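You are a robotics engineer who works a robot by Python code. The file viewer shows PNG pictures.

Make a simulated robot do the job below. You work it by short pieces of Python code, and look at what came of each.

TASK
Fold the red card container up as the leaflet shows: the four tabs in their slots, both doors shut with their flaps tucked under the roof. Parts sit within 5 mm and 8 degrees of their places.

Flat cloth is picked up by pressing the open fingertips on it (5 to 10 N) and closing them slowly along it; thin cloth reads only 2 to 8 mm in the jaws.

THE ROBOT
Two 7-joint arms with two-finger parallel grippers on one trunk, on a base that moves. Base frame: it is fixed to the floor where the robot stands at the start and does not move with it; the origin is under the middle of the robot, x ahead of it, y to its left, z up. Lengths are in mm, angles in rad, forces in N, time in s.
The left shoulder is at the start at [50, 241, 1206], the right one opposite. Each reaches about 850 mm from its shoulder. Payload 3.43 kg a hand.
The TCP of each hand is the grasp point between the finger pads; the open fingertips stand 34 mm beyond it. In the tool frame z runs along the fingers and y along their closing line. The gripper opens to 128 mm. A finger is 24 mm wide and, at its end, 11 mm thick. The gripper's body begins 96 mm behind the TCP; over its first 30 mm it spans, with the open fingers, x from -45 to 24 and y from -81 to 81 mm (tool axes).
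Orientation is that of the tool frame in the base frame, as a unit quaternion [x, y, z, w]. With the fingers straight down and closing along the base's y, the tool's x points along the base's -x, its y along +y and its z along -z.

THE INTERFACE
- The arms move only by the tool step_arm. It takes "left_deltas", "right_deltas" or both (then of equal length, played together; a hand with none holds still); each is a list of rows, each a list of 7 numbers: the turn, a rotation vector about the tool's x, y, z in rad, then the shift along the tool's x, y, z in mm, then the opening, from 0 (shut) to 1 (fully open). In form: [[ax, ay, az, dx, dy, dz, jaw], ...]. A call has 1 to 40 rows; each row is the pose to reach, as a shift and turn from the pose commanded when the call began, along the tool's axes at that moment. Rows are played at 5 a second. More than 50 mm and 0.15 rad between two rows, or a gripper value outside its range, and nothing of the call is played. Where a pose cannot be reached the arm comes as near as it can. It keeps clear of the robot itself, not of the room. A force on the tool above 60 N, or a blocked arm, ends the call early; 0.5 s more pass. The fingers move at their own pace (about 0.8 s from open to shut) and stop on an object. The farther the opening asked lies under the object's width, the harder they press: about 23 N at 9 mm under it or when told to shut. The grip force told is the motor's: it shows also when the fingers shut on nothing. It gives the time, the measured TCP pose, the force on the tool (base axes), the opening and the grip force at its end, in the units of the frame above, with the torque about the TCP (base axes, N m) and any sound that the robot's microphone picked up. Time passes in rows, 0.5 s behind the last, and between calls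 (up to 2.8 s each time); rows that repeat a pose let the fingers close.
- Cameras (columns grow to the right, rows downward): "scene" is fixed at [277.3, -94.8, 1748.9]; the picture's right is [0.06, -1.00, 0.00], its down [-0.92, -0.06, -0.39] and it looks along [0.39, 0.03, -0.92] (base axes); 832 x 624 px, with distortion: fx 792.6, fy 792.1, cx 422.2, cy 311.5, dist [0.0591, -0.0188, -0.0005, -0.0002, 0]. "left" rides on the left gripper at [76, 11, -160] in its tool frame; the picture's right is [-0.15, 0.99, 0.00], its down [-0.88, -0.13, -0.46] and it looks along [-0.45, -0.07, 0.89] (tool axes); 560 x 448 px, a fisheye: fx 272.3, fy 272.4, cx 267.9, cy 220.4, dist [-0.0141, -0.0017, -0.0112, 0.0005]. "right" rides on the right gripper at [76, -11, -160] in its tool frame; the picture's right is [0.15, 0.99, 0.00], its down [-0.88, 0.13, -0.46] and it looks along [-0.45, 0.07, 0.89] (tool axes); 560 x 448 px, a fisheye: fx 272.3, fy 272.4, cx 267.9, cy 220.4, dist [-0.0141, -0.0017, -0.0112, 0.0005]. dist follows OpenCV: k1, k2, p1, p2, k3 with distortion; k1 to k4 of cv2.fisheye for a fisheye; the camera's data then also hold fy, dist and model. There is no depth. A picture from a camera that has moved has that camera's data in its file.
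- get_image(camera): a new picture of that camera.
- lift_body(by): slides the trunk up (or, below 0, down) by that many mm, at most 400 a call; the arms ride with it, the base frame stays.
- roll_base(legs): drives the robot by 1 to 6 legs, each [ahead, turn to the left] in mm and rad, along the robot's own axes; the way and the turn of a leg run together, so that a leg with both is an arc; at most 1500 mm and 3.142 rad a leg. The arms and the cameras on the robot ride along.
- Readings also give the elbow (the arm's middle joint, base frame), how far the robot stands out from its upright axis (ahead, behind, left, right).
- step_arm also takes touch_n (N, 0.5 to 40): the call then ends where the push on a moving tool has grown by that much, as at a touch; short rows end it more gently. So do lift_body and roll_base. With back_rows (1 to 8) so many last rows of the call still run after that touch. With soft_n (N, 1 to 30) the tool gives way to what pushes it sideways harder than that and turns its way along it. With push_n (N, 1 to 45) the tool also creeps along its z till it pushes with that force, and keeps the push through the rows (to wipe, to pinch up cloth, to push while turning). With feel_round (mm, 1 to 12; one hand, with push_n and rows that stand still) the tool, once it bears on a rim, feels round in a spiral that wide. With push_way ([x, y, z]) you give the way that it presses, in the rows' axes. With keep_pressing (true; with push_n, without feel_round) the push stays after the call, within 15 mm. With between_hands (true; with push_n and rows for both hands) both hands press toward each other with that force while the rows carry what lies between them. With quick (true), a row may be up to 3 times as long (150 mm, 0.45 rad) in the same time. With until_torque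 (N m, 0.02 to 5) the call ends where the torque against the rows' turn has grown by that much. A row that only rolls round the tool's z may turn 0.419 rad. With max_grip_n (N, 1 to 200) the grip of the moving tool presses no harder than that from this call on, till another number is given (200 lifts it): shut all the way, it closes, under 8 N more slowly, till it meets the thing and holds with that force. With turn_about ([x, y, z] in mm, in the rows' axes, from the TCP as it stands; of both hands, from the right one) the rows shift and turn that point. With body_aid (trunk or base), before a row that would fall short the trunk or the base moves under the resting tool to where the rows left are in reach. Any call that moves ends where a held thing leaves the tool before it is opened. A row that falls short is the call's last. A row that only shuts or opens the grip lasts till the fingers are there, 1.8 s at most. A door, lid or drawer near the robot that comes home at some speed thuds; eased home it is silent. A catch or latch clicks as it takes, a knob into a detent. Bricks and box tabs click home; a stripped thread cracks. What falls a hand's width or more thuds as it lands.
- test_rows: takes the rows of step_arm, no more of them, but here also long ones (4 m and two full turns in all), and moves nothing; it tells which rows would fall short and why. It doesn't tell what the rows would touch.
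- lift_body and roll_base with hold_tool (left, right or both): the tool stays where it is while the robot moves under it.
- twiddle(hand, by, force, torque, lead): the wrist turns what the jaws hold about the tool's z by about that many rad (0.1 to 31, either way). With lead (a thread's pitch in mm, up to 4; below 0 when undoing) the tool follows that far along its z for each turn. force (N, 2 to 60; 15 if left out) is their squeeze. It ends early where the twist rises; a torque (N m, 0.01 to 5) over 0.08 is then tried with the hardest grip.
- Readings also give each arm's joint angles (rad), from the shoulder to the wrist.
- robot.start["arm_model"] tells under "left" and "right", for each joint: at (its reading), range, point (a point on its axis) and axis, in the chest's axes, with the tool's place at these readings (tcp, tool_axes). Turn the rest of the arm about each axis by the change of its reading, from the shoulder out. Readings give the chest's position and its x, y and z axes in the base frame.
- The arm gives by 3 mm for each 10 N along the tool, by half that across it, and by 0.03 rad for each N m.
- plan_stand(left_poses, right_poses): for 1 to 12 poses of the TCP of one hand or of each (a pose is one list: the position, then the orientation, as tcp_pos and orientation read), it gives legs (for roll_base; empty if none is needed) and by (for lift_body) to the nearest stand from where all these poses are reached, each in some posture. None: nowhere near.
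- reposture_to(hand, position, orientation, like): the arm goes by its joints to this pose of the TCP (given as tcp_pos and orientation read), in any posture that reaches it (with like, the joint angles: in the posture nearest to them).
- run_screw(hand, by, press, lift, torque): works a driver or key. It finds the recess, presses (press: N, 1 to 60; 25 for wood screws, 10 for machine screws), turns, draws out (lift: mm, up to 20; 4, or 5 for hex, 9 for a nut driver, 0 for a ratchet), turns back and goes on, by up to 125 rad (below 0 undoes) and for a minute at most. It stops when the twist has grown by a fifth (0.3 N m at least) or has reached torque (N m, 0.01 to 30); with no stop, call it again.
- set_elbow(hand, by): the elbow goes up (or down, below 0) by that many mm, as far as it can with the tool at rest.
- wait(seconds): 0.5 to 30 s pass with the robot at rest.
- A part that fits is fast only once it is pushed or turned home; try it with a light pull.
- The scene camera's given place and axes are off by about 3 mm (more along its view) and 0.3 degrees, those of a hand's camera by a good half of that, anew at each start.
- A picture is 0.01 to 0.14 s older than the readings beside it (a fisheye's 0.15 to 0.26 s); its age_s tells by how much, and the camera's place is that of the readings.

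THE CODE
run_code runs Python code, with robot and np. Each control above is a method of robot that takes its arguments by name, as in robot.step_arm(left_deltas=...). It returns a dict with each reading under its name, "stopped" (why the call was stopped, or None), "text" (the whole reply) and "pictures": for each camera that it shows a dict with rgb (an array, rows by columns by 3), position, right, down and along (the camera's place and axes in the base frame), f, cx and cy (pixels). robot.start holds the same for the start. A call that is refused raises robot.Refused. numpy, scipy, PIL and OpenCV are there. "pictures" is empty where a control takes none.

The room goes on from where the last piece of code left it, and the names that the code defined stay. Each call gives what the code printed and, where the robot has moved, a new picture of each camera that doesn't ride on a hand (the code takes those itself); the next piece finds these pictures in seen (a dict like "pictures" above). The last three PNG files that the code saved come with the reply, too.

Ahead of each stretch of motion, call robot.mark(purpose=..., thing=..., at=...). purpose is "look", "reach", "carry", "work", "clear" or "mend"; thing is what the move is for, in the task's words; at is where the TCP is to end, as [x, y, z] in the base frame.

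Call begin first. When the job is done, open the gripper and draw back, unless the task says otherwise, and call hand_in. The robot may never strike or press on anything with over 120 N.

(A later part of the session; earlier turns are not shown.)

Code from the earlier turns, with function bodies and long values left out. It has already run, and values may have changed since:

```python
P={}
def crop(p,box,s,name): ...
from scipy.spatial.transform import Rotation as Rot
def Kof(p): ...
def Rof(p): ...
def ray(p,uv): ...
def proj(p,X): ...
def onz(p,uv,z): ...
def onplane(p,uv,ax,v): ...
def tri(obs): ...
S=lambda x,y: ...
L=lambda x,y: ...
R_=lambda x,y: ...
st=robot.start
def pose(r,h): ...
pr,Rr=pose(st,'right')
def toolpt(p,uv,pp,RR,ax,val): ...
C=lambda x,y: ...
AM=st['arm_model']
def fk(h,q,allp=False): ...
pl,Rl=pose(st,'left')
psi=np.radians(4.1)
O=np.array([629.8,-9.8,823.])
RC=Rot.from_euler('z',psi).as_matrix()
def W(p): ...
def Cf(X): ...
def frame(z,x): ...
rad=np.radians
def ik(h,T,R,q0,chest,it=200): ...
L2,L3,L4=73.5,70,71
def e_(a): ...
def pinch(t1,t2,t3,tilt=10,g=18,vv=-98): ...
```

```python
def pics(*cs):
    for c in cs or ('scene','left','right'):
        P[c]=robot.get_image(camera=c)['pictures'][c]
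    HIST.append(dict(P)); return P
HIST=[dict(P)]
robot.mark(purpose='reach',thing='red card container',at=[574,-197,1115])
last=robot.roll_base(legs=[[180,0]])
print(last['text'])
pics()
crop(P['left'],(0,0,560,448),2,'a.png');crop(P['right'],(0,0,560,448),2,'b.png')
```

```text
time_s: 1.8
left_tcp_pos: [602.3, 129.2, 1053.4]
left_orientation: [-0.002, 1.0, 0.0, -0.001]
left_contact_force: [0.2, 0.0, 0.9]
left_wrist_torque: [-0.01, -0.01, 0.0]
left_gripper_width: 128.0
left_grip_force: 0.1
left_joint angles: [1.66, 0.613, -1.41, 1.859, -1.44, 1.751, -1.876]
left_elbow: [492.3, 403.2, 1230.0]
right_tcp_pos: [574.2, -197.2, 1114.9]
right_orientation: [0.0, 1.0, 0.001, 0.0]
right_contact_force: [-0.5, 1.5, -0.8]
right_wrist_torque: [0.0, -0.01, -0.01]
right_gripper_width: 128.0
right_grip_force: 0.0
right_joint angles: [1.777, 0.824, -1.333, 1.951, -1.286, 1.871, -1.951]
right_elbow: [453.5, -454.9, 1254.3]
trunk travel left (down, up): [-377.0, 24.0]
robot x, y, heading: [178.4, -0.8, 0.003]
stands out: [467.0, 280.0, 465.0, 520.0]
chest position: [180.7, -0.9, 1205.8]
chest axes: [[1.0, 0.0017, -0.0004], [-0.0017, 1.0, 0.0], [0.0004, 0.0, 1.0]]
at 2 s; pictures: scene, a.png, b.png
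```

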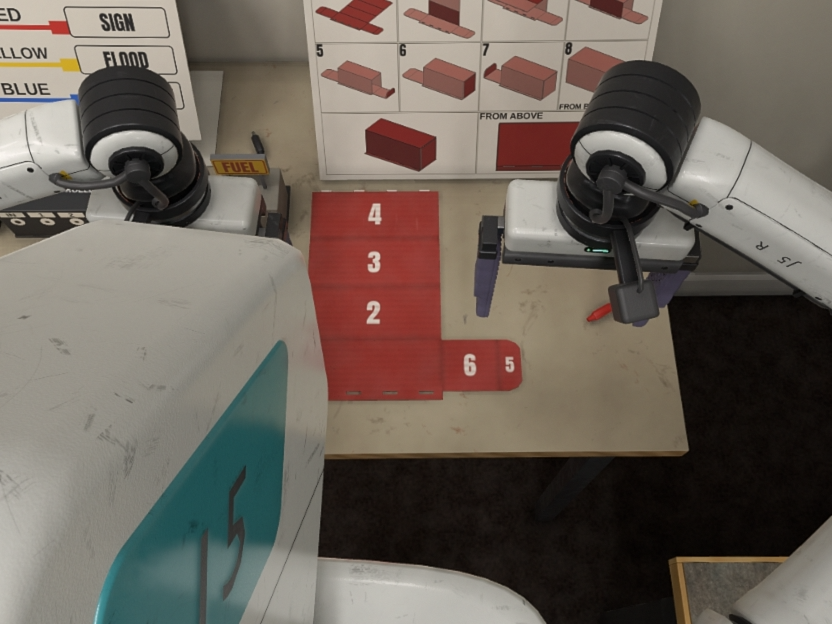

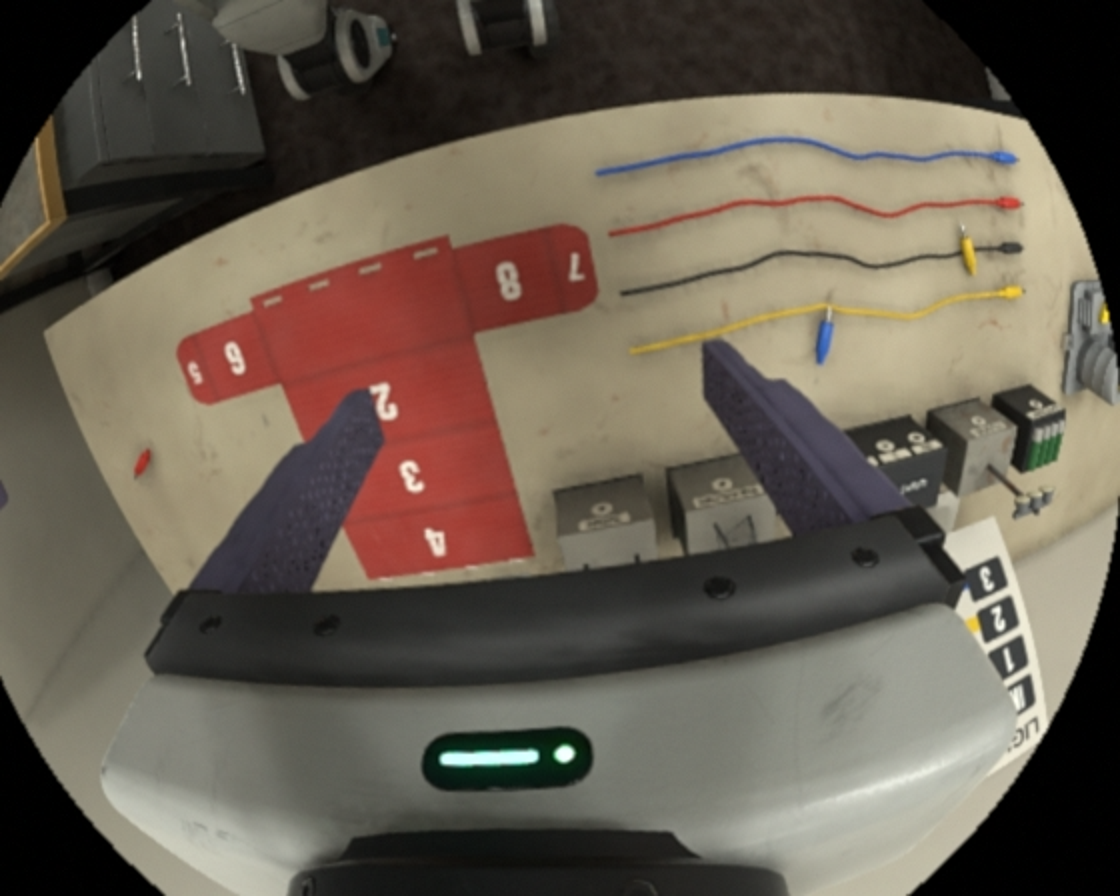

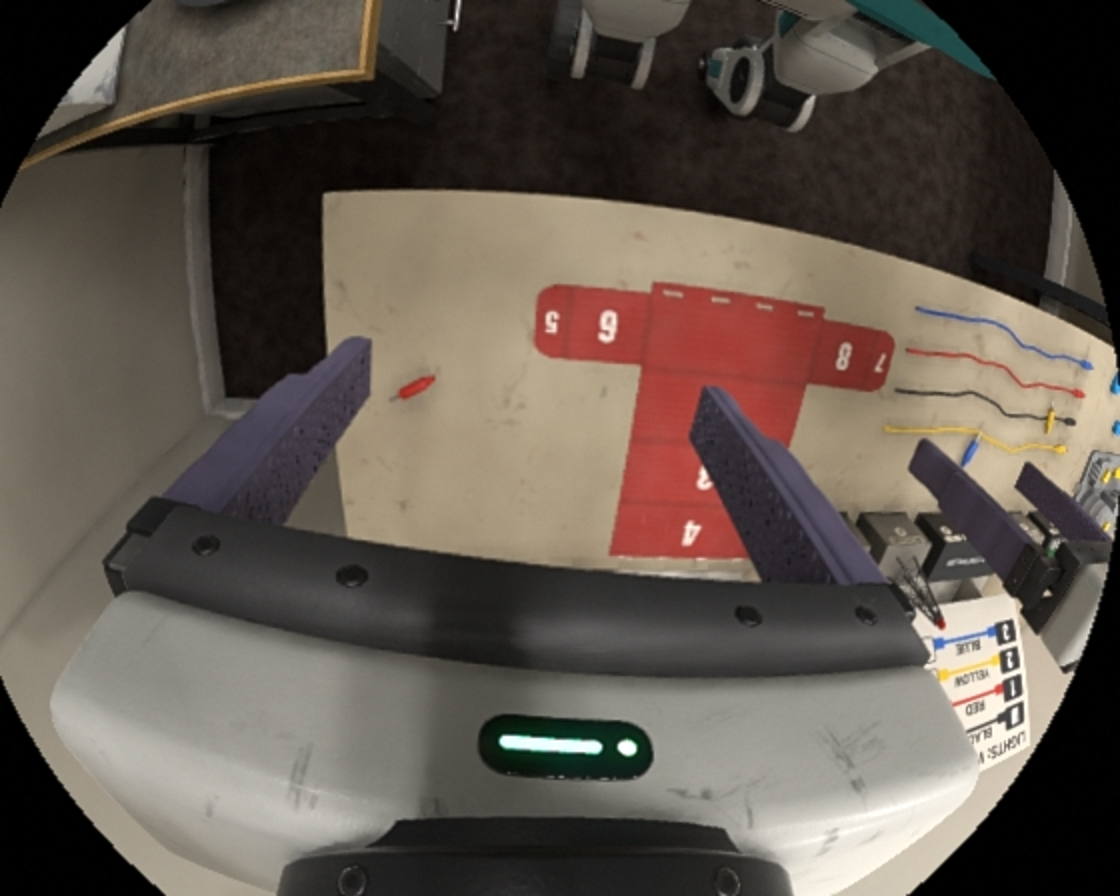

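```python
from scipy.optimize import least_squares
from scipy.ndimage import map_coordinates
CAL={c:np.zeros(6) for c in ['scene','left','right']}
def cal(p,c,v=None):
    v=CAL[c] if v is None else v
    R=Rof(p);q=dict(p);q['position']=np.array(p['position'])+R.T@v[:3]
    R2=Rot.from_rotvec(v[3:]*1e-3).as_matrix()@R;q['right'],q['down'],q['along']=R2;return q
D=dict(x=629.8,y=-9.8,z=823.,psi=4.1,hw=86.,hf=86.,lip=78.,far=216.,dn=67.,df=0.5,tip=183.)
def flat_edges(D):
    hw,hf,lip,far,dn,df,tip=[D[k] for k in ['hw','hf','lip','far','dn','df','tip']]
    E=[]
    for s in(1,-1):
        E+=[((5,s*hw),(far-4,s*hw),(0,s)),((-df,s*(hw+6)),(-df,s*(tip-22)),(1,0)),((-dn,s*(hw+6)),(-dn,s*(tip-22)),(-1,0)),((-18,s*tip),(-dn+18,s*tip),(0,s)),((-lip+4,s*hf),(-lip+7,s*hf),(0,s))]
    E+=[((-lip,-hw+4),(-lip,hw-4),(-1,0))]
    for a,b in [(-54,-34),(-11,11),(34,54)]: E+=[((far,a),(far,b),(1,0))]
    return E
NS=[max(2,int(np.hypot(*np.subtract(a,b))/4)) for a,b,n in flat_edges(D)]
def flat_pts(D):
    R=Rot.from_euler('z',D['psi'],degrees=True).as_matrix();o=np.array([D['x'],D['y'],D['z']]);X=[];N=[];T=[]
    for (a,b,n),k in zip(flat_edges(D),NS):
        for t in np.linspace(0,1,k):
            X.append(o+R@np.r_[np.array(a)*(1-t)+np.array(b)*t,0]);N.append(R@np.r_[n,0]);T.append(R@np.r_[-n[1],n[0],0])
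    return np.array(X),np.array(N),np.array(T)
def samp(im,uv): return np.stack([map_coordinates(im[...,k].astype(float),[uv[...,1],uv[...,0]],order=1,cval=0) for k in range(3)],-1)
def find_edges(p,X,N,T,w=4):
    u=proj(p,X);t=proj(p,X+T)-u;t/=np.linalg.norm(t,axis=1)[:,None];n=np.c_[t[:,1],-t[:,0]]
    n*=np.sign(((proj(p,X+N)-u)*n).sum(1))[:,None]
    s=np.arange(-w,w+.01,.1);c=samp(p['rgb'],u[:,None]+s[None,:,None]*n[:,None]);out=[]
    for i in range(len(X)):
        a=c[i,:10].mean(0);b=c[i,-10:].mean(0)
        if a[0]>1.9*a[1] and a[0]>80 and b[1]>100 and b[0]<1.3*b[1] and b[2]<b[1]:
            g=c[i]@[.3,.59,.11];m=(g[:10].mean()+g[-10:].mean())/2;k=np.argmax(g>m)
            if k>0: out.append((i,u[i]+(s[k-1]+.1*(m-g[k-1])/(g[k]-g[k-1]))*n[i],n[i]))
    return (np.array([o[0] for o in out],int),np.array([o[1] for o in out]).reshape(-1,2),np.array([o[2] for o in out]).reshape(-1,2))
def fit_flat(views,zprior=None):
    ks=list(D)
    for it,w in enumerate([6,4,4]):
        X,N,T=flat_pts(D);obs=[find_edges(cal(p,c),X,N,T,w) for c,p in views]
        def res(v):
            d=dict(zip(ks,v));cc={c:v[len(ks)+6*i:len(ks)+6*i+6] for i,c in enumerate(CAL)};X=flat_pts(d)[0];r=[]
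            for j,((c,p),(ii,uv,n)) in enumerate(zip(views,obs)):
                e=v[len(ks)+18+6*j:len(ks)+24+6*j]
                r.append(((proj(cal(p,c,cc[c]+e),X[ii])-uv)*n).sum(1)/0.6)
                r.append(e/(np.array([.4,.4,.4,1.5,1.5,1.5])*(0.01 if c=='scene' else 1)))
            for c in cc: r.append(cc[c]/(np.array([2,2,4,4,4,4])*(1 if c=='scene' else .6)))
            if zprior: r.append([(d['z']-zprior)/0.7])
            return np.concatenate(r)
        v0=np.r_[[D[k] for k in ks],np.concatenate(list(CAL.values())),np.zeros(6*len(views))]
        s=least_squares(res,v0,loss='soft_l1',f_scale=2)
        D.update(zip(ks,s.x))
        for i,c in enumerate(CAL): CAL[c]=s.x[len(ks)+6*i:len(ks)+6*i+6]
    sd=np.sqrt(np.diag(np.linalg.inv(s.jac.T@s.jac)))
    print({k:(round(float(D[k]),2),round(float(e),2)) for k,e in zip(ks,sd)},CAL,[len(o[0]) for o in obs],np.std(s.fun)*.6)
views=[('scene',HIST[0]['scene'])]+[(c,H[c]) for H in HIST for c in('left','right')]
fit_flat(views)
```

```text
{'x': (635.4, 664.14), 'y': (-7.46, 47.59), 'z': (815.86, 2.43), 'psi': (4.11, 0.1), 'hw': (85.81, 0.32), 'hf': (86.58, 0.39), 'lip': (79.28, 665.84), 'far': (215.78, 665.96), 'dn': (68.32, 665.85), 'df': (0.81, 665.87), 'tip': (184.29, 0.68)} {'scene': array([-0.89, -2.98,  6.68,  0.55,  0.63,  0.18]), 'left': array([-0.03, -0.81, -1.98, -0.83, -1.38,  0.23]), 'right': array([-0.47, -0.1 , -0.35,  0.24,  1.25,  0.27])} [242, 86, 79, 201, 186] 0.1914757671651518
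at 2 s; pictures: none, as the robot has not moved
```

```python
from scipy.spatial.transform import Slerp
def setcard():
    global O,RC
    RC=Rot.from_euler('z',D['psi'],degrees=True).as_matrix();O=np.array([D['x'],D['y'],D['z']])+RC@[0.5-D['df'],0,0]
setcard()
JAW={'left':1.,'right':1.}
def now(h): return pose(last,h)
def seg(A,B,n=None,mm=35,rr=0.13,ease=False):
    (p0,R0,j0),(p1,R1,j1)=A,B;rv=Rot.from_matrix(R1@R0.T).as_rotvec()
    n=n or max(1,int(np.ceil(max(np.linalg.norm(p1-p0)/mm,np.linalg.norm(rv)/rr))))
    return [(p0+(p1-p0)*t,Rot.from_rotvec(rv*t).as_matrix()@R0,j0+(j1-j0)*t) for t in np.arange(1,n+1)/n]
def cur(h): return (*now(h),JAW[h])
def chain(h,ways,**k):
    out=[];A=cur(h)
    for B in ways: out+=seg(A,B,**k);A=B
    return out
def rows(h,path):
    p0,R0=now(h)
    return [[*map(float,Rot.from_matrix(R0.T@R).as_rotvec()),*map(float,R0.T@(p-p0)),float(np.clip(j,0,1))] for p,R,j in path]
def mk(left,right):
    n=max(len(left or []),len(right or []));a={}
    for h,pa in(('left',left),('right',right)):
        if pa: a[h+'_deltas']=rows(h,pa+[pa[-1]]*(n-len(pa)))
    return a
def test(left=None,right=None): print(robot.test_rows(**mk(left,right))['text'])
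SKIP=('time_s','left_','right_','trunk travel','robot x','stands out','chest')
def show(r):
    print('t',r['time_s'],'stopped',r['stopped'],'chest',r['chest position'],[l for l in r['text'].split('\n') if not l.startswith(SKIP)])
    for h in('left','right'):
        p,R=pose(r,h);print(' ',h,'tcp',Cf(p),'tip',Cf(p+34*R[:,2]),'F',RC.T@r[h+'_contact_force'],'M',RC.T@r[h+'_wrist_torque'],'w',r[h+'_gripper_width'],r[h+'_grip_force'],'q',np.array(r[h+'_joint angles']))
def go(left=None,right=None,**k):
    global last
    last=robot.step_arm(**mk(left,right),**k)
    if left:JAW['left']=left[-1][2]
    if right:JAW['right']=right[-1][2]
    show(last);return last
def TP(tip,Rc,j):
    R=RC@Rc;return (W(tip)-34*R[:,2],R,j)
RH=frame([0,-np.cos(rad(43)),-np.sin(rad(43))],[0,0,1])
Lh=TP([-42,50,8.8+25],RH,0)
robot.mark(purpose='reach',thing='floor of the red card container',at=Lh[0].tolist())
last=robot.lift_body(by=-100);show(last)
RD=frame([0,-np.sin(rad(1.5)),-1],[0,-1,0])
Rh=TP([120,-104,25],RD,0)
n=35;p0,R0=now('right')
Rz=lambda a:Rot.from_euler('z',a).as_matrix()
tot=-rad(270-D['psi']);rest=Rot.from_matrix(Rh[1]@(Rz(tot)@R0).T).as_rotvec();print(rest)
pr_=[(p0+(Rh[0]-p0)*np.array([t,t**2,t**2]),Rot.from_rotvec(rest*t).as_matrix()@Rz(tot*t)@R0,0) for t in np.arange(1,n+1)/n]
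pl_=[(a,b,0) for a,b,c in seg(cur('left'),Lh,n=20)]
test(pl_,pr_)
```

```text
t 3.7 stopped None chest [181.0, 0.2, 1104.9] []
  left tcp [-23.79 138.95 137.84] tip [-23.86 138.95 103.84] F [0.24 0.58 0.6 ] M [ 0.    0.04 -0.02] w 128.0 0.0 q [ 1.66  0.61 -1.41  1.86 -1.44  1.75 -1.88]
  right tcp [ -72.61 -185.99  200.54] tip [ -72.61 -185.92  166.54] F [-0.31 -0.18  0.4 ] M [ 0.01 -0.02  0.  ] w 128.0 0.0 q [ 1.78  0.82 -1.33  1.95 -1.28  1.87 -1.95]
[-0.03 -0.    0.  ]
right hand would fall short: row 24, 25, 26, 27, 28, 29, 30, 31, 32, 33, 34, 35 (row 24: joint 7 at its end (1 is at the shoulder); short by 3.0 mm and 2.304 rad; another posture of the arm reaches the last pose; with body_aid the robot looks for a place from which the rows are in reach)
at 4 s; pictures: scene
```

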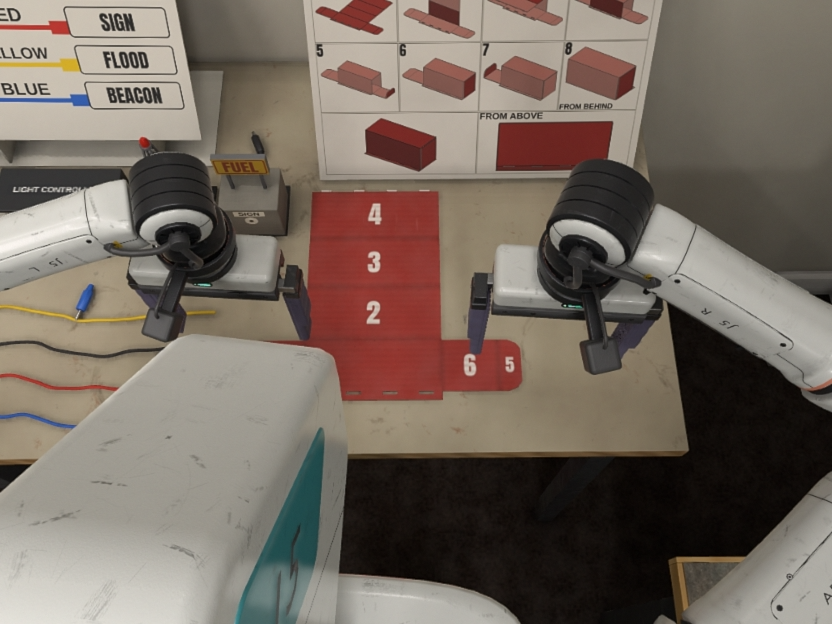

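```python
def rows(h,path):
    p0,R0=now(h);out=[];prev=np.zeros(3)
    for p,R,j in path:
        rv=Rot.from_matrix(R0.T@R).as_rotvec();a=np.linalg.norm(rv)
        if a>1e-6:
            alt=rv*(a-2*np.pi)/a
            if np.linalg.norm(alt-prev)<np.linalg.norm(rv-prev): rv=alt
        prev=rv;out.append([*map(float,rv),*map(float,R0.T@(p-p0)),float(np.clip(j,0,1))])
    return out
test(pl_,pr_)
```

```text
every row is in reach
at 4 s; pictures: scene
```

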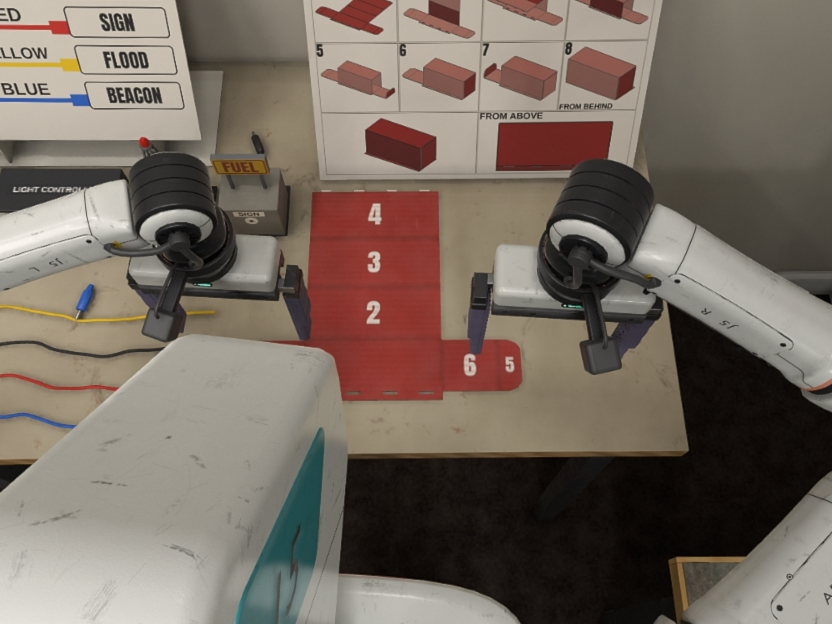

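```python
robot.mark(purpose='reach',thing='floor and side wall of the red card container',at=Rh[0].tolist())
go(pl_,pr_)
pics()
crop(P['left'],(0,0,560,448),2,'a.png');crop(P['right'],(0,0,560,448),2,'b.png')
```

```text
t 11.2 stopped None chest [181.9, -0.0, 1106.3] ["left joints allow a turn about the tool's z of: [2.269, -3.665]", "right joints allow a turn about the tool's z of: [0.698, -5.236]"]
  left tcp [-41.51  73.75  55.24] tip [-41.47  48.77  32.18] F [ 0.18 -0.31  0.5 ] M [-0.   -0.01  0.  ] w 0.0 17.6 q [ 1.19  0.97 -1.37  2.04 -1.37  0.84 -0.62]
  right tcp [ 119.14 -101.42   58.54] tip [ 119.25 -102.34   24.56] F [ 0.09 -0.11  0.3 ] M [ 0.01 -0.03 -0.01] w 0.0 15.9 q [ 1.7   0.24 -1.8   1.05 -1.39  1.47  2.3 ]
at 11 s; pictures: scene, a.png, b.png
```

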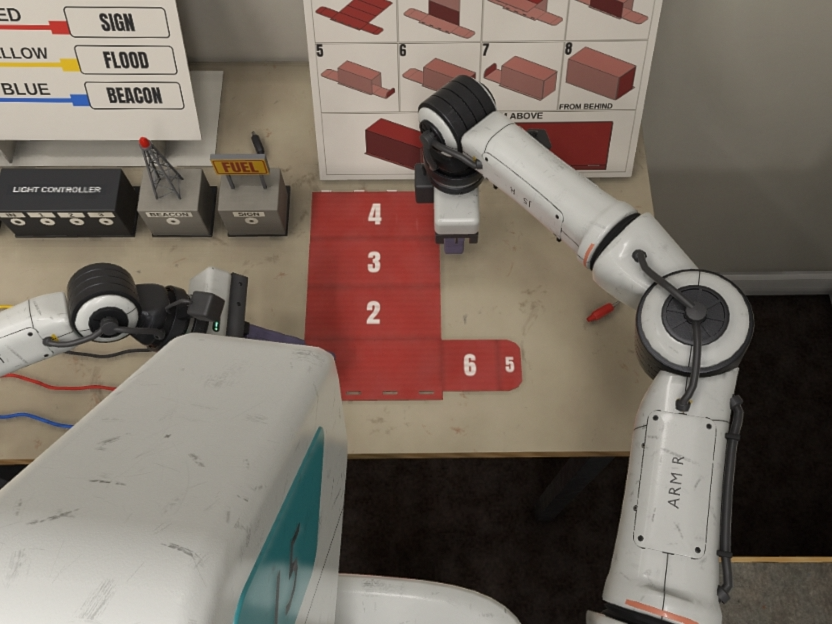

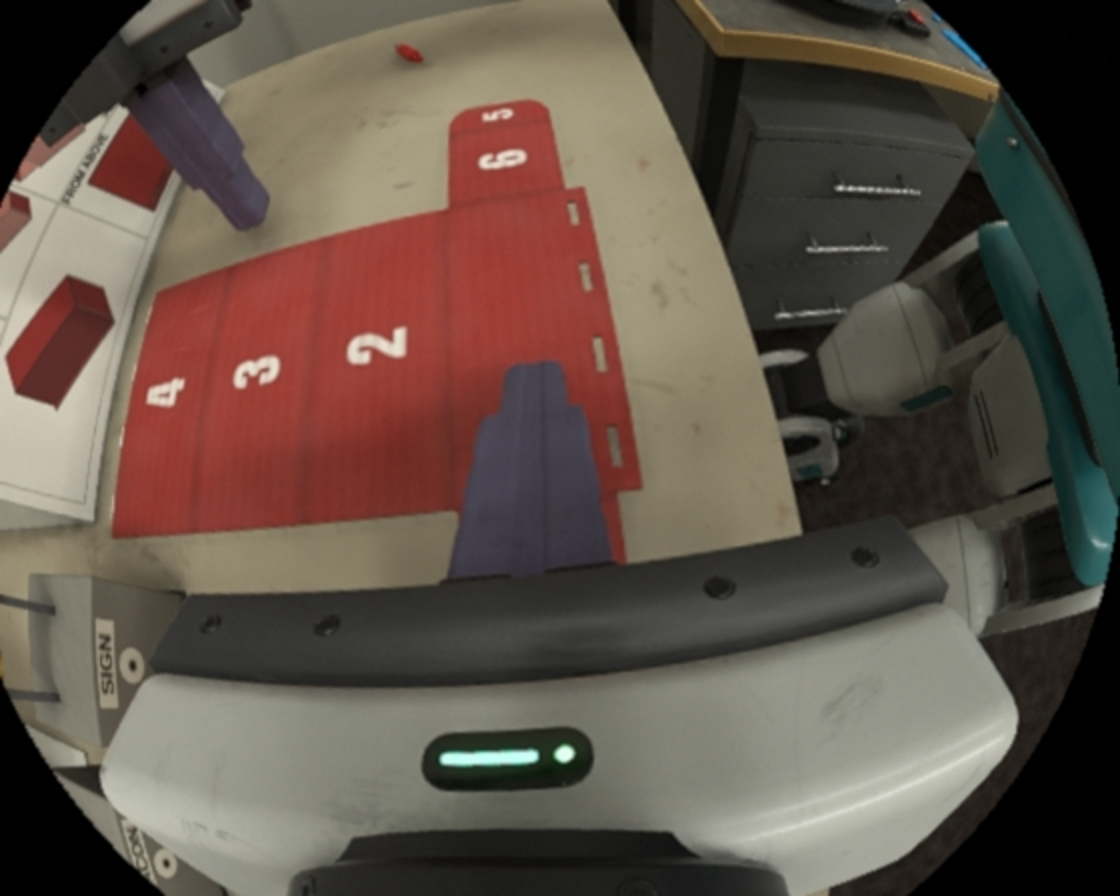

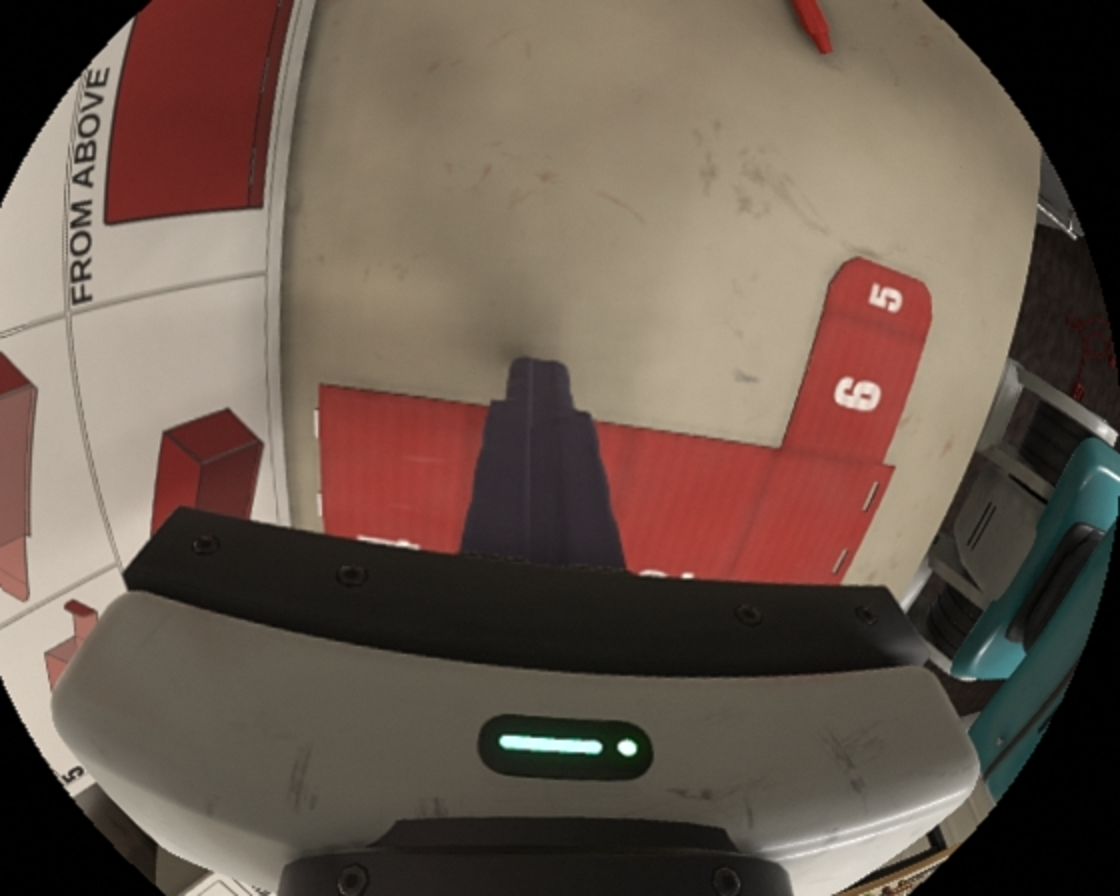

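```python
views+=[('left',P['left']),('right',P['right'])]
fit_flat(views);setcard();show(last)
g=lambda p,e=0.7:((p['rgb']/255.)**e*255).astype(np.uint8)
crop(g(P['right']),(145,160,325,280),7,'a.png');crop(g(P['right']),(350,115,490,300),6,'b.png');crop(g(P['left']),(50,20,170,160),7,'c.png')
```

```text
{'x': (630.95, 60.28), 'y': (-6.86, 4.38), 'z': (820.5, 1.1), 'psi': (4.09, 0.09), 'hw': (85.22, 0.19), 'hf': (85.97, 0.26), 'lip': (75.59, 60.47), 'far': (216.93, 60.54), 'dn': (64.81, 60.47), 'df': (-2.1, 60.49), 'tip': (182.63, 0.4)} {'scene': array([-1.37, -3.23,  9.98,  0.63,  1.53, -0.43]), 'left': array([ 0.13, -2.23, -1.29,  4.12, -0.49,  0.11]), 'right': array([ 0.97,  0.16, -0.51,  1.1 ,  0.26,  1.55])} [243, 85, 75, 214, 187, 204, 106] 0.22379246253413712
t 11.2 stopped None chest [181.9, -0.0, 1106.3] ["left joints allow a turn about the tool's z of: [2.269, -3.665]", "right joints allow a turn about the tool's z of: [0.698, -5.236]"]
  left tcp [-40.06  72.82  50.6 ] tip [-40.01  47.83  27.54] F [ 0.18 -0.31  0.5 ] M [-0.   -0.01  0.  ] w 0.0 17.6 q [ 1.19  0.97 -1.37  2.04 -1.37  0.84 -0.62]
  right tcp [ 120.68 -102.28   53.9 ] tip [ 120.79 -103.2    19.91] F [ 0.09 -0.11  0.3 ] M [ 0.01 -0.03 -0.01] w 0.0 15.9 q [ 1.7   0.24 -1.8   1.05 -1.39  1.47  2.3 ]
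at 11 s; pictures: a.png, b.png, c.png
```

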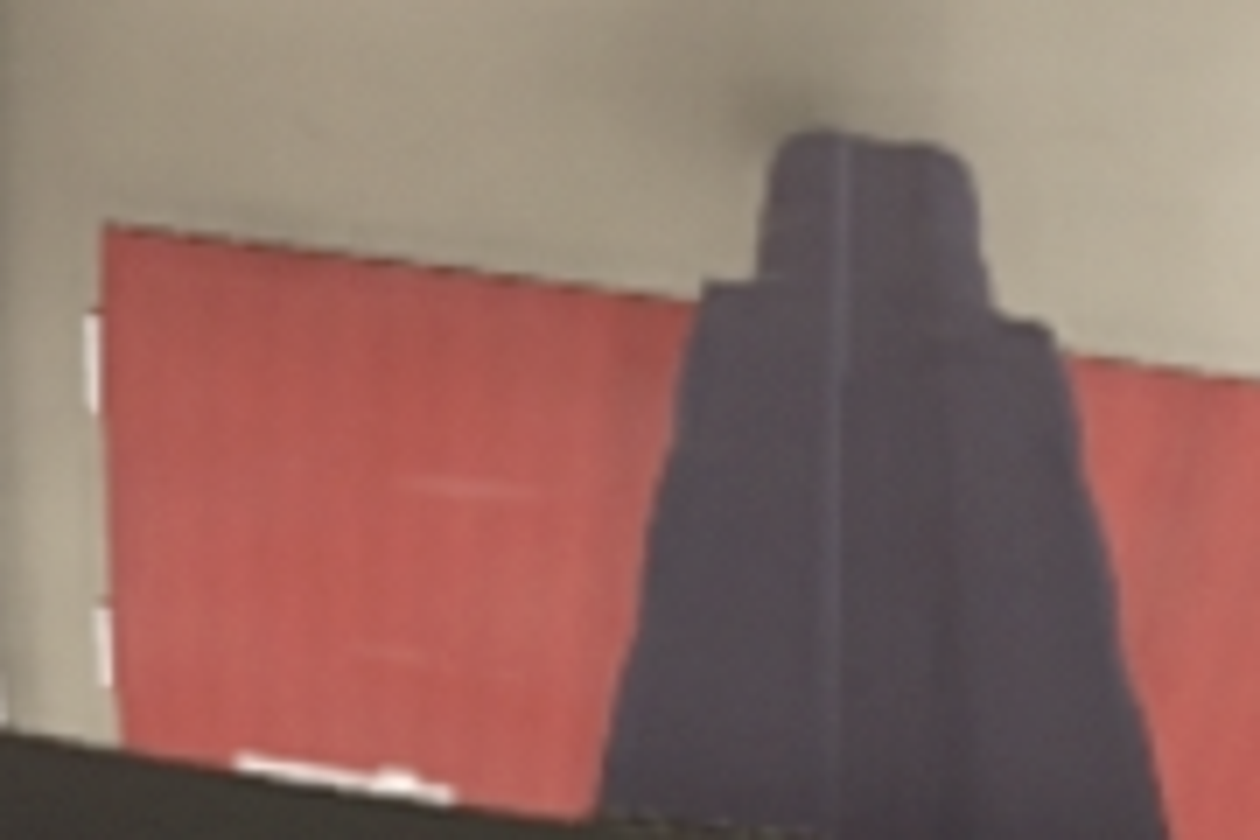

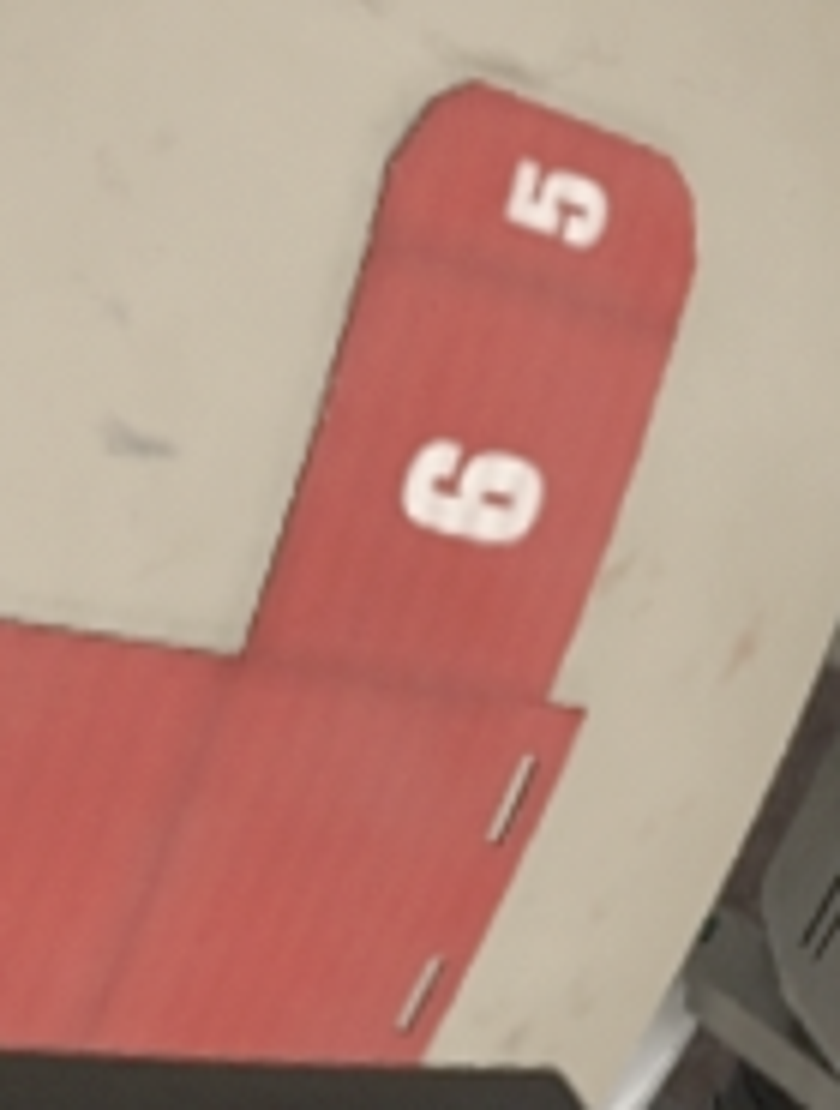

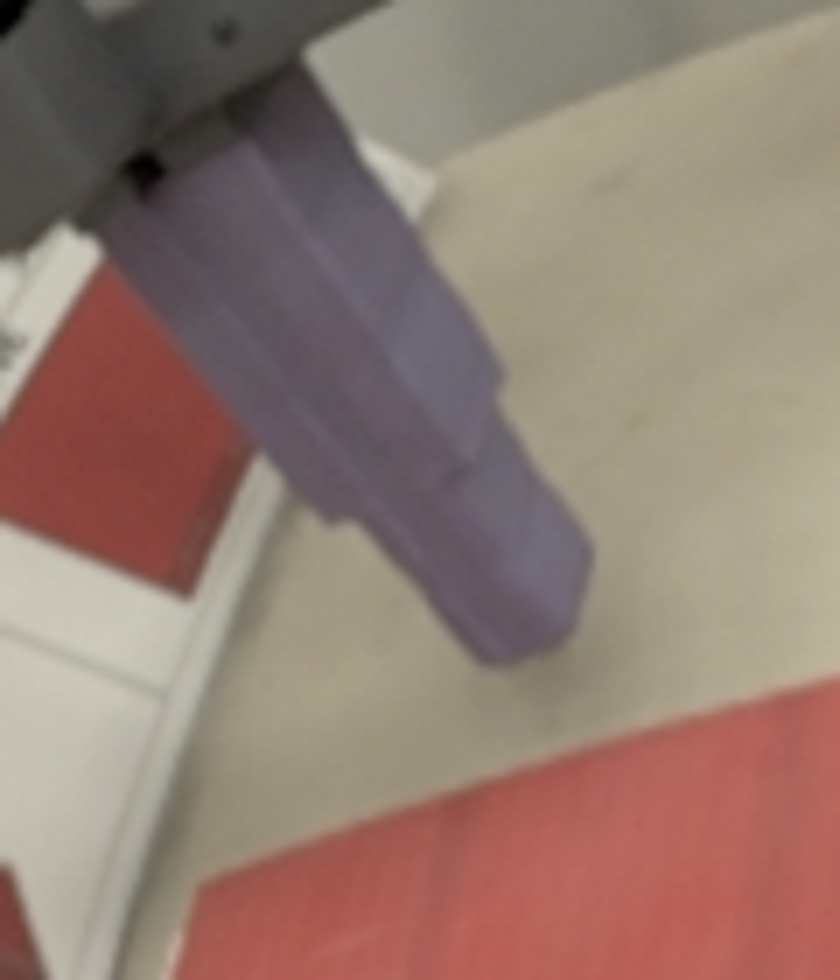

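```python
B=TP([-41,49,4],RH,0)
robot.mark(purpose='work',thing='hold down the floor of the red card container',at=B[0].tolist())
go(left=chain('left',[TP([-41,49,15],RH,0)],mm=5)+seg(TP([-41,49,15],RH,0),B,mm=1.2),touch_n=3)
print(Cf(now('left')[0]+now('left')[1]@[-12,0,34]))
```

```text
t 13.9 stopped stopped in row 11 (left hand): the force on the tool changed by as much as was asked; the commanded pose now lies on the row's line, as far along as the tool got chest [181.9, -0.0, 1106.2] ["left joints allow a turn about the tool's z of: [2.269, -3.665]", "stopped in row 11 (left hand): the force on the tool changed by as much as was asked; the commanded pose now lies on the row's line, as far along as the tool got"]
  left tcp [-40.93  74.58  34.1 ] tip [-40.89  49.82  10.81] F [ 0.06 -0.51  0.7 ] M [-0.   -0.03 -0.03] w 0.0 18.2 q [ 1.16  0.97 -1.38  2.03 -1.4   0.82 -0.64]
  right tcp [ 120.66 -102.48   54.1 ] tip [ 120.78 -103.3    20.11] F [-0.01 -0.2  -0.5 ] M [ 0.01 -0.02  0.  ] w 0.0 15.9 q [ 1.7   0.24 -1.8   1.05 -1.39  1.47  2.29]
[-40.88  58.04   2.07]
at 14 s; pictures: scene
```

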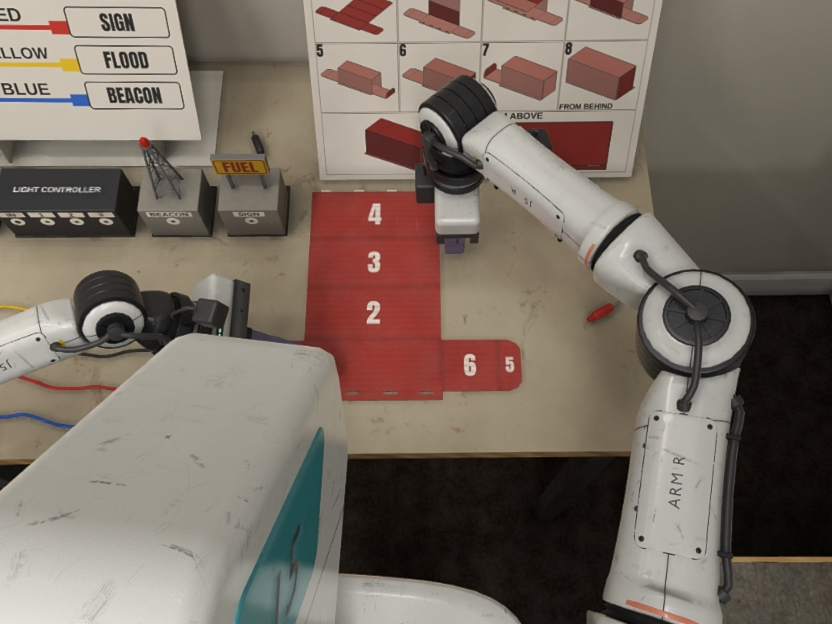

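```python
SKIP=SKIP+('left joints','right joints','stopped')
def way(h,d): return (now(h)[1].T@RC@np.array(d,float)).tolist()
go(left=[cur('left')]*5,push_n=16,push_way=way('left',[0,0,-1]),keep_pressing=True)
print(Cf(now('left')[0]+now('left')[1]@[-12,0,34]))
A=TP([121,-102,6,],RD,0);B=TP([121,-102,-8,],RD,0)
robot.mark(purpose='reach',thing='edge of panel 3',at=TP([121,-102,-1],RD,0)[0].tolist())
go(right=chain('right',[A],mm=5)+seg(A,B,mm=1.0),touch_n=3)
print(Cf(now('right')[0]+now('right')[1]@[-12,0,34]))
```

```text
t 15.2 stopped None chest [180.6, 0.8, 1105.9] []
  left tcp [-39.6   73.59  31.9 ] tip [-39.42  48.45   9.01] F [ 0.28 -0.32 15.5 ] M [-0.22 -0.   -0.02] w 0.0 18.2 q [ 1.15  0.97 -1.38  2.03 -1.39  0.8  -0.66]
  right tcp [ 118.97 -103.66   52.7 ] tip [ 119.14 -104.53   18.71] F [ 0.82 -1.16  0.9 ] M [-0.01  0.    0.01] w 0.0 15.8 q [ 1.7   0.24 -1.8   1.05 -1.39  1.47  2.29]
[-39.37  56.53   0.14]
t 18.3 stopped stopped in row 13 (right hand): the force on the tool changed by as much as was asked; the commanded pose now lies on the row's line, as far along as the tool got chest [180.6, 0.7, 1105.9] []
  left tcp [-39.5   73.58  31.9 ] tip [-39.32  48.44   9.01] F [ 0.2  -0.01 15.1 ] M [-0.23 -0.02  0.02] w 0.0 18.1 q [ 1.15  0.97 -1.38  2.03 -1.39  0.8  -0.66]
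  right tcp [ 122.01 -100.47   34.1 ] tip [ 122.17 -101.34    0.11] F [ 0.72 -1.15  1.3 ] M [0. 0. 0.] w 0.0 16.2 q [ 1.66  0.22 -1.81  1.03 -1.4   1.44  2.29]
[122.19 -89.35  -0.19]
at 18 s; pictures: scene
```

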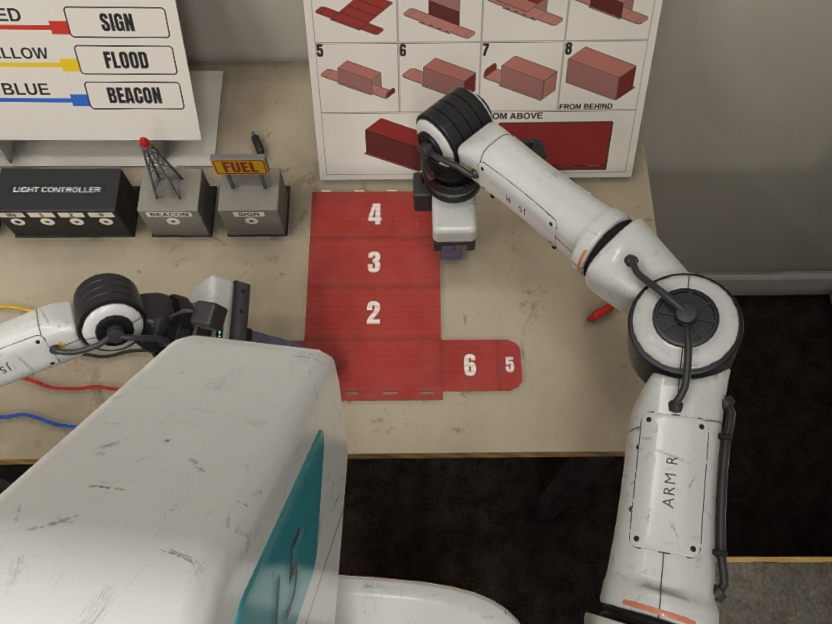

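```python
def rel(h,d,j=None):
    p,R,jj=cur(h);return (p+RC@np.array(d,float),R,jj if j is None else j)
B=rel('right',[0,9,-0.2])
go(right=chain('right',[B],mm=0.8),touch_n=4)
print(Cf(now('right')[0]+now('right')[1]@[-12,0,34]))
pics()
crop(g(P['left']),(50,40,330,290),4,'a.png')
```

```text
t 19.6 stopped stopped in row 4 (right hand): the force on the tool changed by as much as was asked; the commanded pose now lies on the row's line, as far along as the tool got chest [180.6, 0.8, 1105.9] []
  left tcp [-39.59  73.68  31.9 ] tip [-39.41  48.55   9.01] F [ 0.28 -0.32 14.1 ] M [-0.28 -0.03  0.04] w 0.0 17.8 q [ 1.15  0.97 -1.38  2.03 -1.39  0.8  -0.66]
  right tcp [121.57 -99.54  34.1 ] tip [ 121.55 -100.21    0.11] F [-0.5   0.04  1.9 ] M [ 0.06 -0.    0.  ] w 0.0 16.2 q [ 1.66  0.22 -1.81  1.02 -1.4   1.45  2.28]
[121.54 -88.21  -0.13]
at 20 s; pictures: scene, a.png
```

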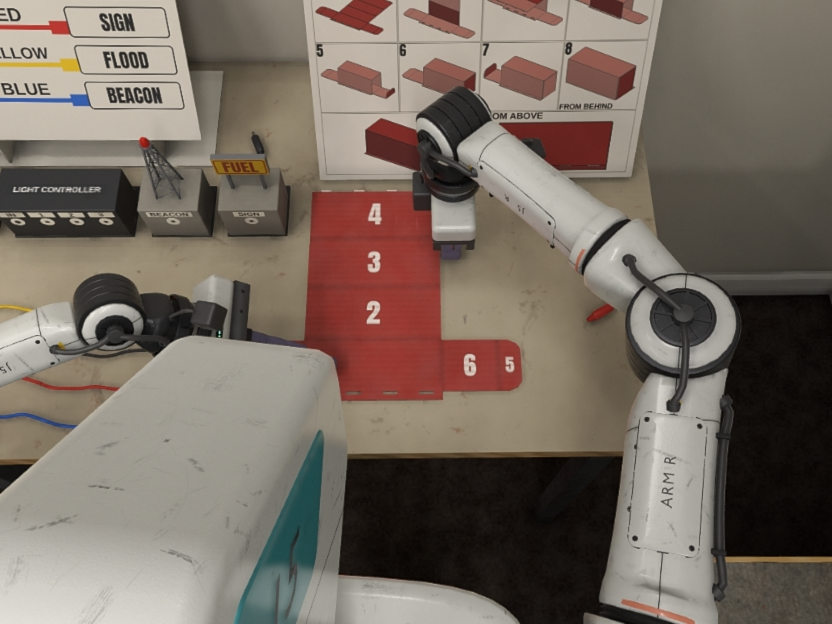

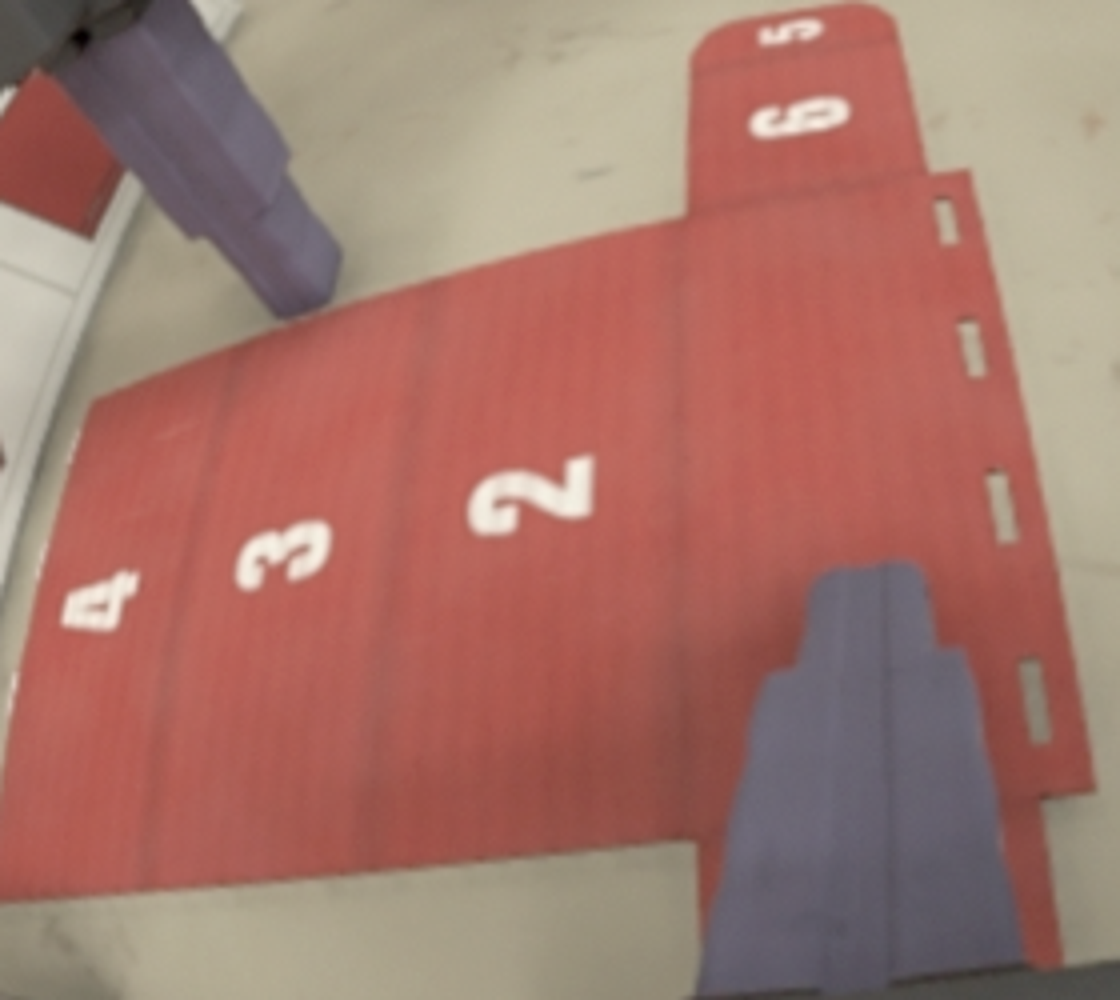

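```python
A=rel('right',[0,0.5,0.45]);B=rel('right',[0,5,0.45])
go(right=[A]+seg(A,B,mm=0.9)+[B,B])
print(Cf(now('right')[0]+now('right')[1]@[-12,0,34]))
pics()
crop(g(P['left']),(50,40,330,290),4,'a.png')
```

```text
t 21.4 stopped None chest [180.7, 0.6, 1105.9] []
  left tcp [-39.5   73.58  31.9 ] tip [-39.32  48.44   9.01] F [ 0.45  0.67 15.2 ] M [-0.25 -0.   -0.02] w 0.0 17.6 q [ 1.15  0.97 -1.38  2.03 -1.39  0.8  -0.66]
  right tcp [121.17 -96.8   35.6 ] tip [121.09 -97.71   1.61] F [ 0.16 -1.92 -0.2 ] M [-0.07 -0.    0.03] w 0.0 16.3 q [ 1.66  0.2  -1.81  1.01 -1.4   1.45  2.29]
[121.11 -85.72   1.29]
at 21 s; pictures: scene, a.png
```

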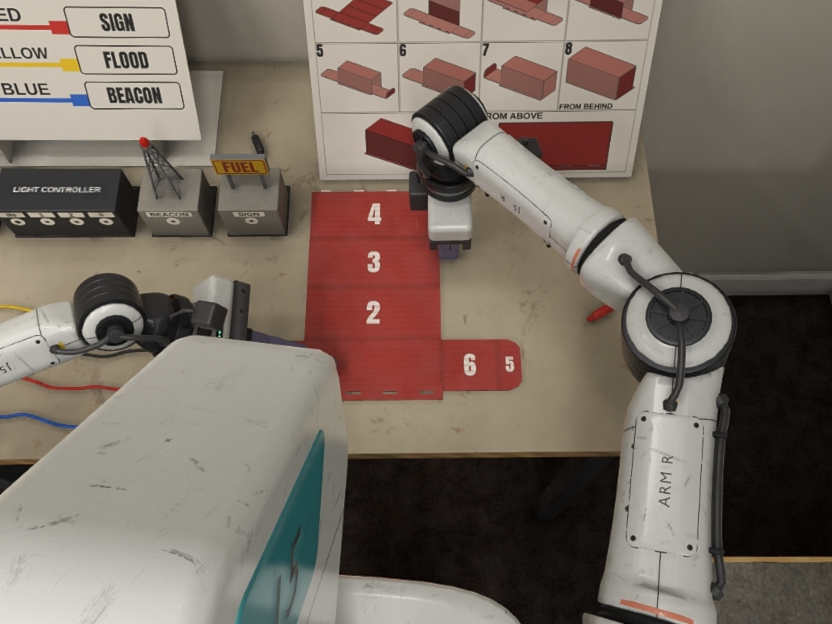

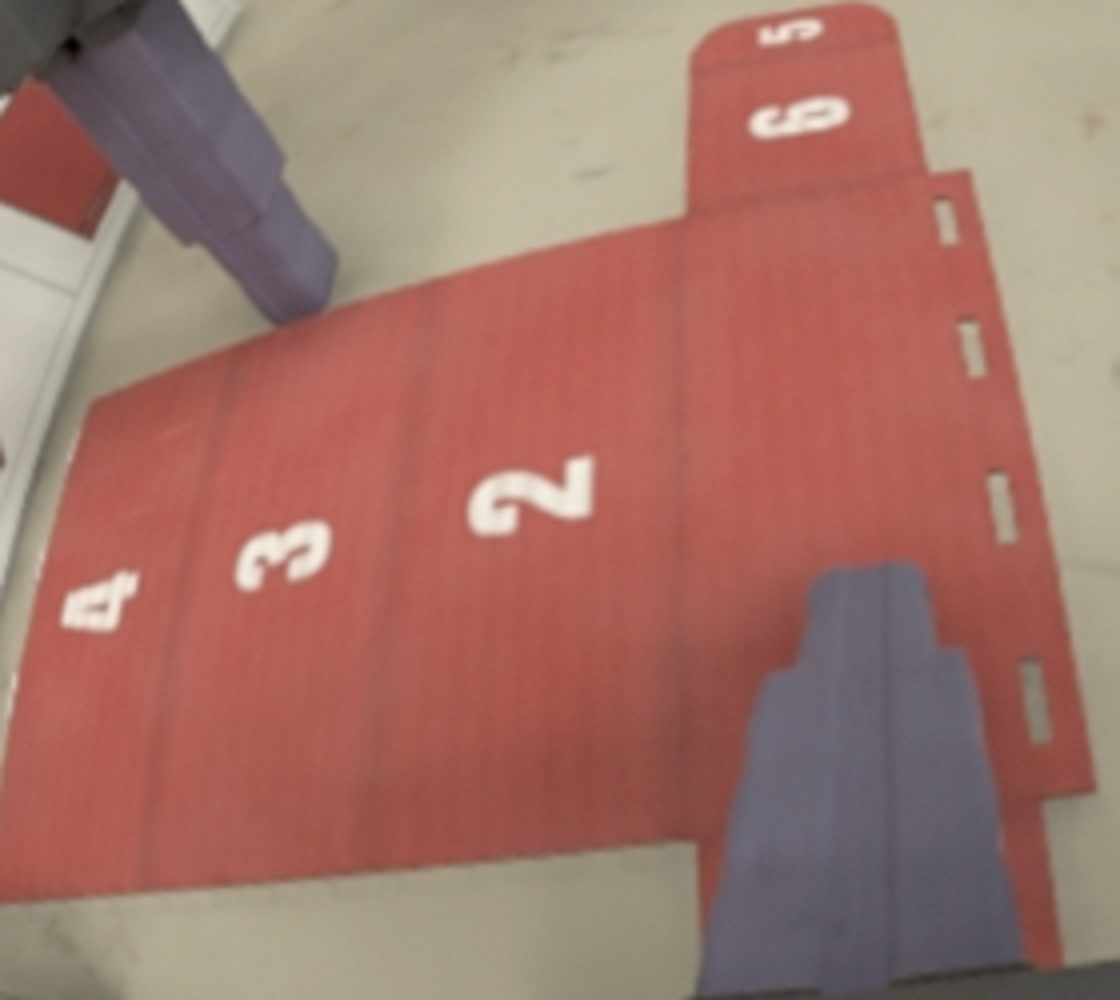

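```python
def Rs(s): return RC@frame([0,np.sin(rad(s)),-np.cos(rad(s))],[0,-1,-0.01])
def PT(pt,R,loc,j): return (W(pt)-R@np.array(loc,float),R,j)
p,R=now('right');c0=Cf(p+R@[-12,0,34]);print(c0)
Ru=lambda a:Rot.from_rotvec(RC[:,0]*rad(a)).as_matrix()
pa=[PT(c0+[0,0,-1.0],R,[-12,0,34],0)]*4
for t in np.arange(1,15)/14:
    a=15*t**1.6;s=24*t**1.8
    pa.append(PT(c0[0]*e_(a)+[0,c0[1],c0[2]-1.0],Ru(s)@R,[-12,0,34],0))
robot.mark(purpose='work',thing='fold up wall 2',at=pa[-1][0].tolist())
go(right=pa,push_n=4,push_way=way('right',[0,1,0]))
print(Cf(now('right')[0]+now('right')[1]@[-12,0,34]))
pics()
crop(g(P['left']),(20,10,330,290),3.5,'a.png');crop(g(P['right']),(100,80,520,320),3,'b.png')
```

```text
[121.11 -85.72   1.29]
t 25.4 stopped None chest [180.7, 0.7, 1105.9] []
  left tcp [-39.5   73.58  31.9 ] tip [-39.32  48.44   9.01] F [ 0.04 -0.9  15.2 ] M [-0.26  0.01 -0.01] w 0.0 18.4 q [ 1.15  0.97 -1.38  2.03 -1.39  0.8  -0.66]
  right tcp [116.75 -87.06  60.8 ] tip [116.66 -74.03  29.4 ] F [-0.14 -0.59 -0.5 ] M [ 0.    0.01 -0.04] w 0.0 16.1 q [ 1.58  0.43 -1.62  1.13 -1.21  1.32  2.15]
[116.69 -62.95  34.  ]
at 25 s; pictures: scene, a.png, b.png
```

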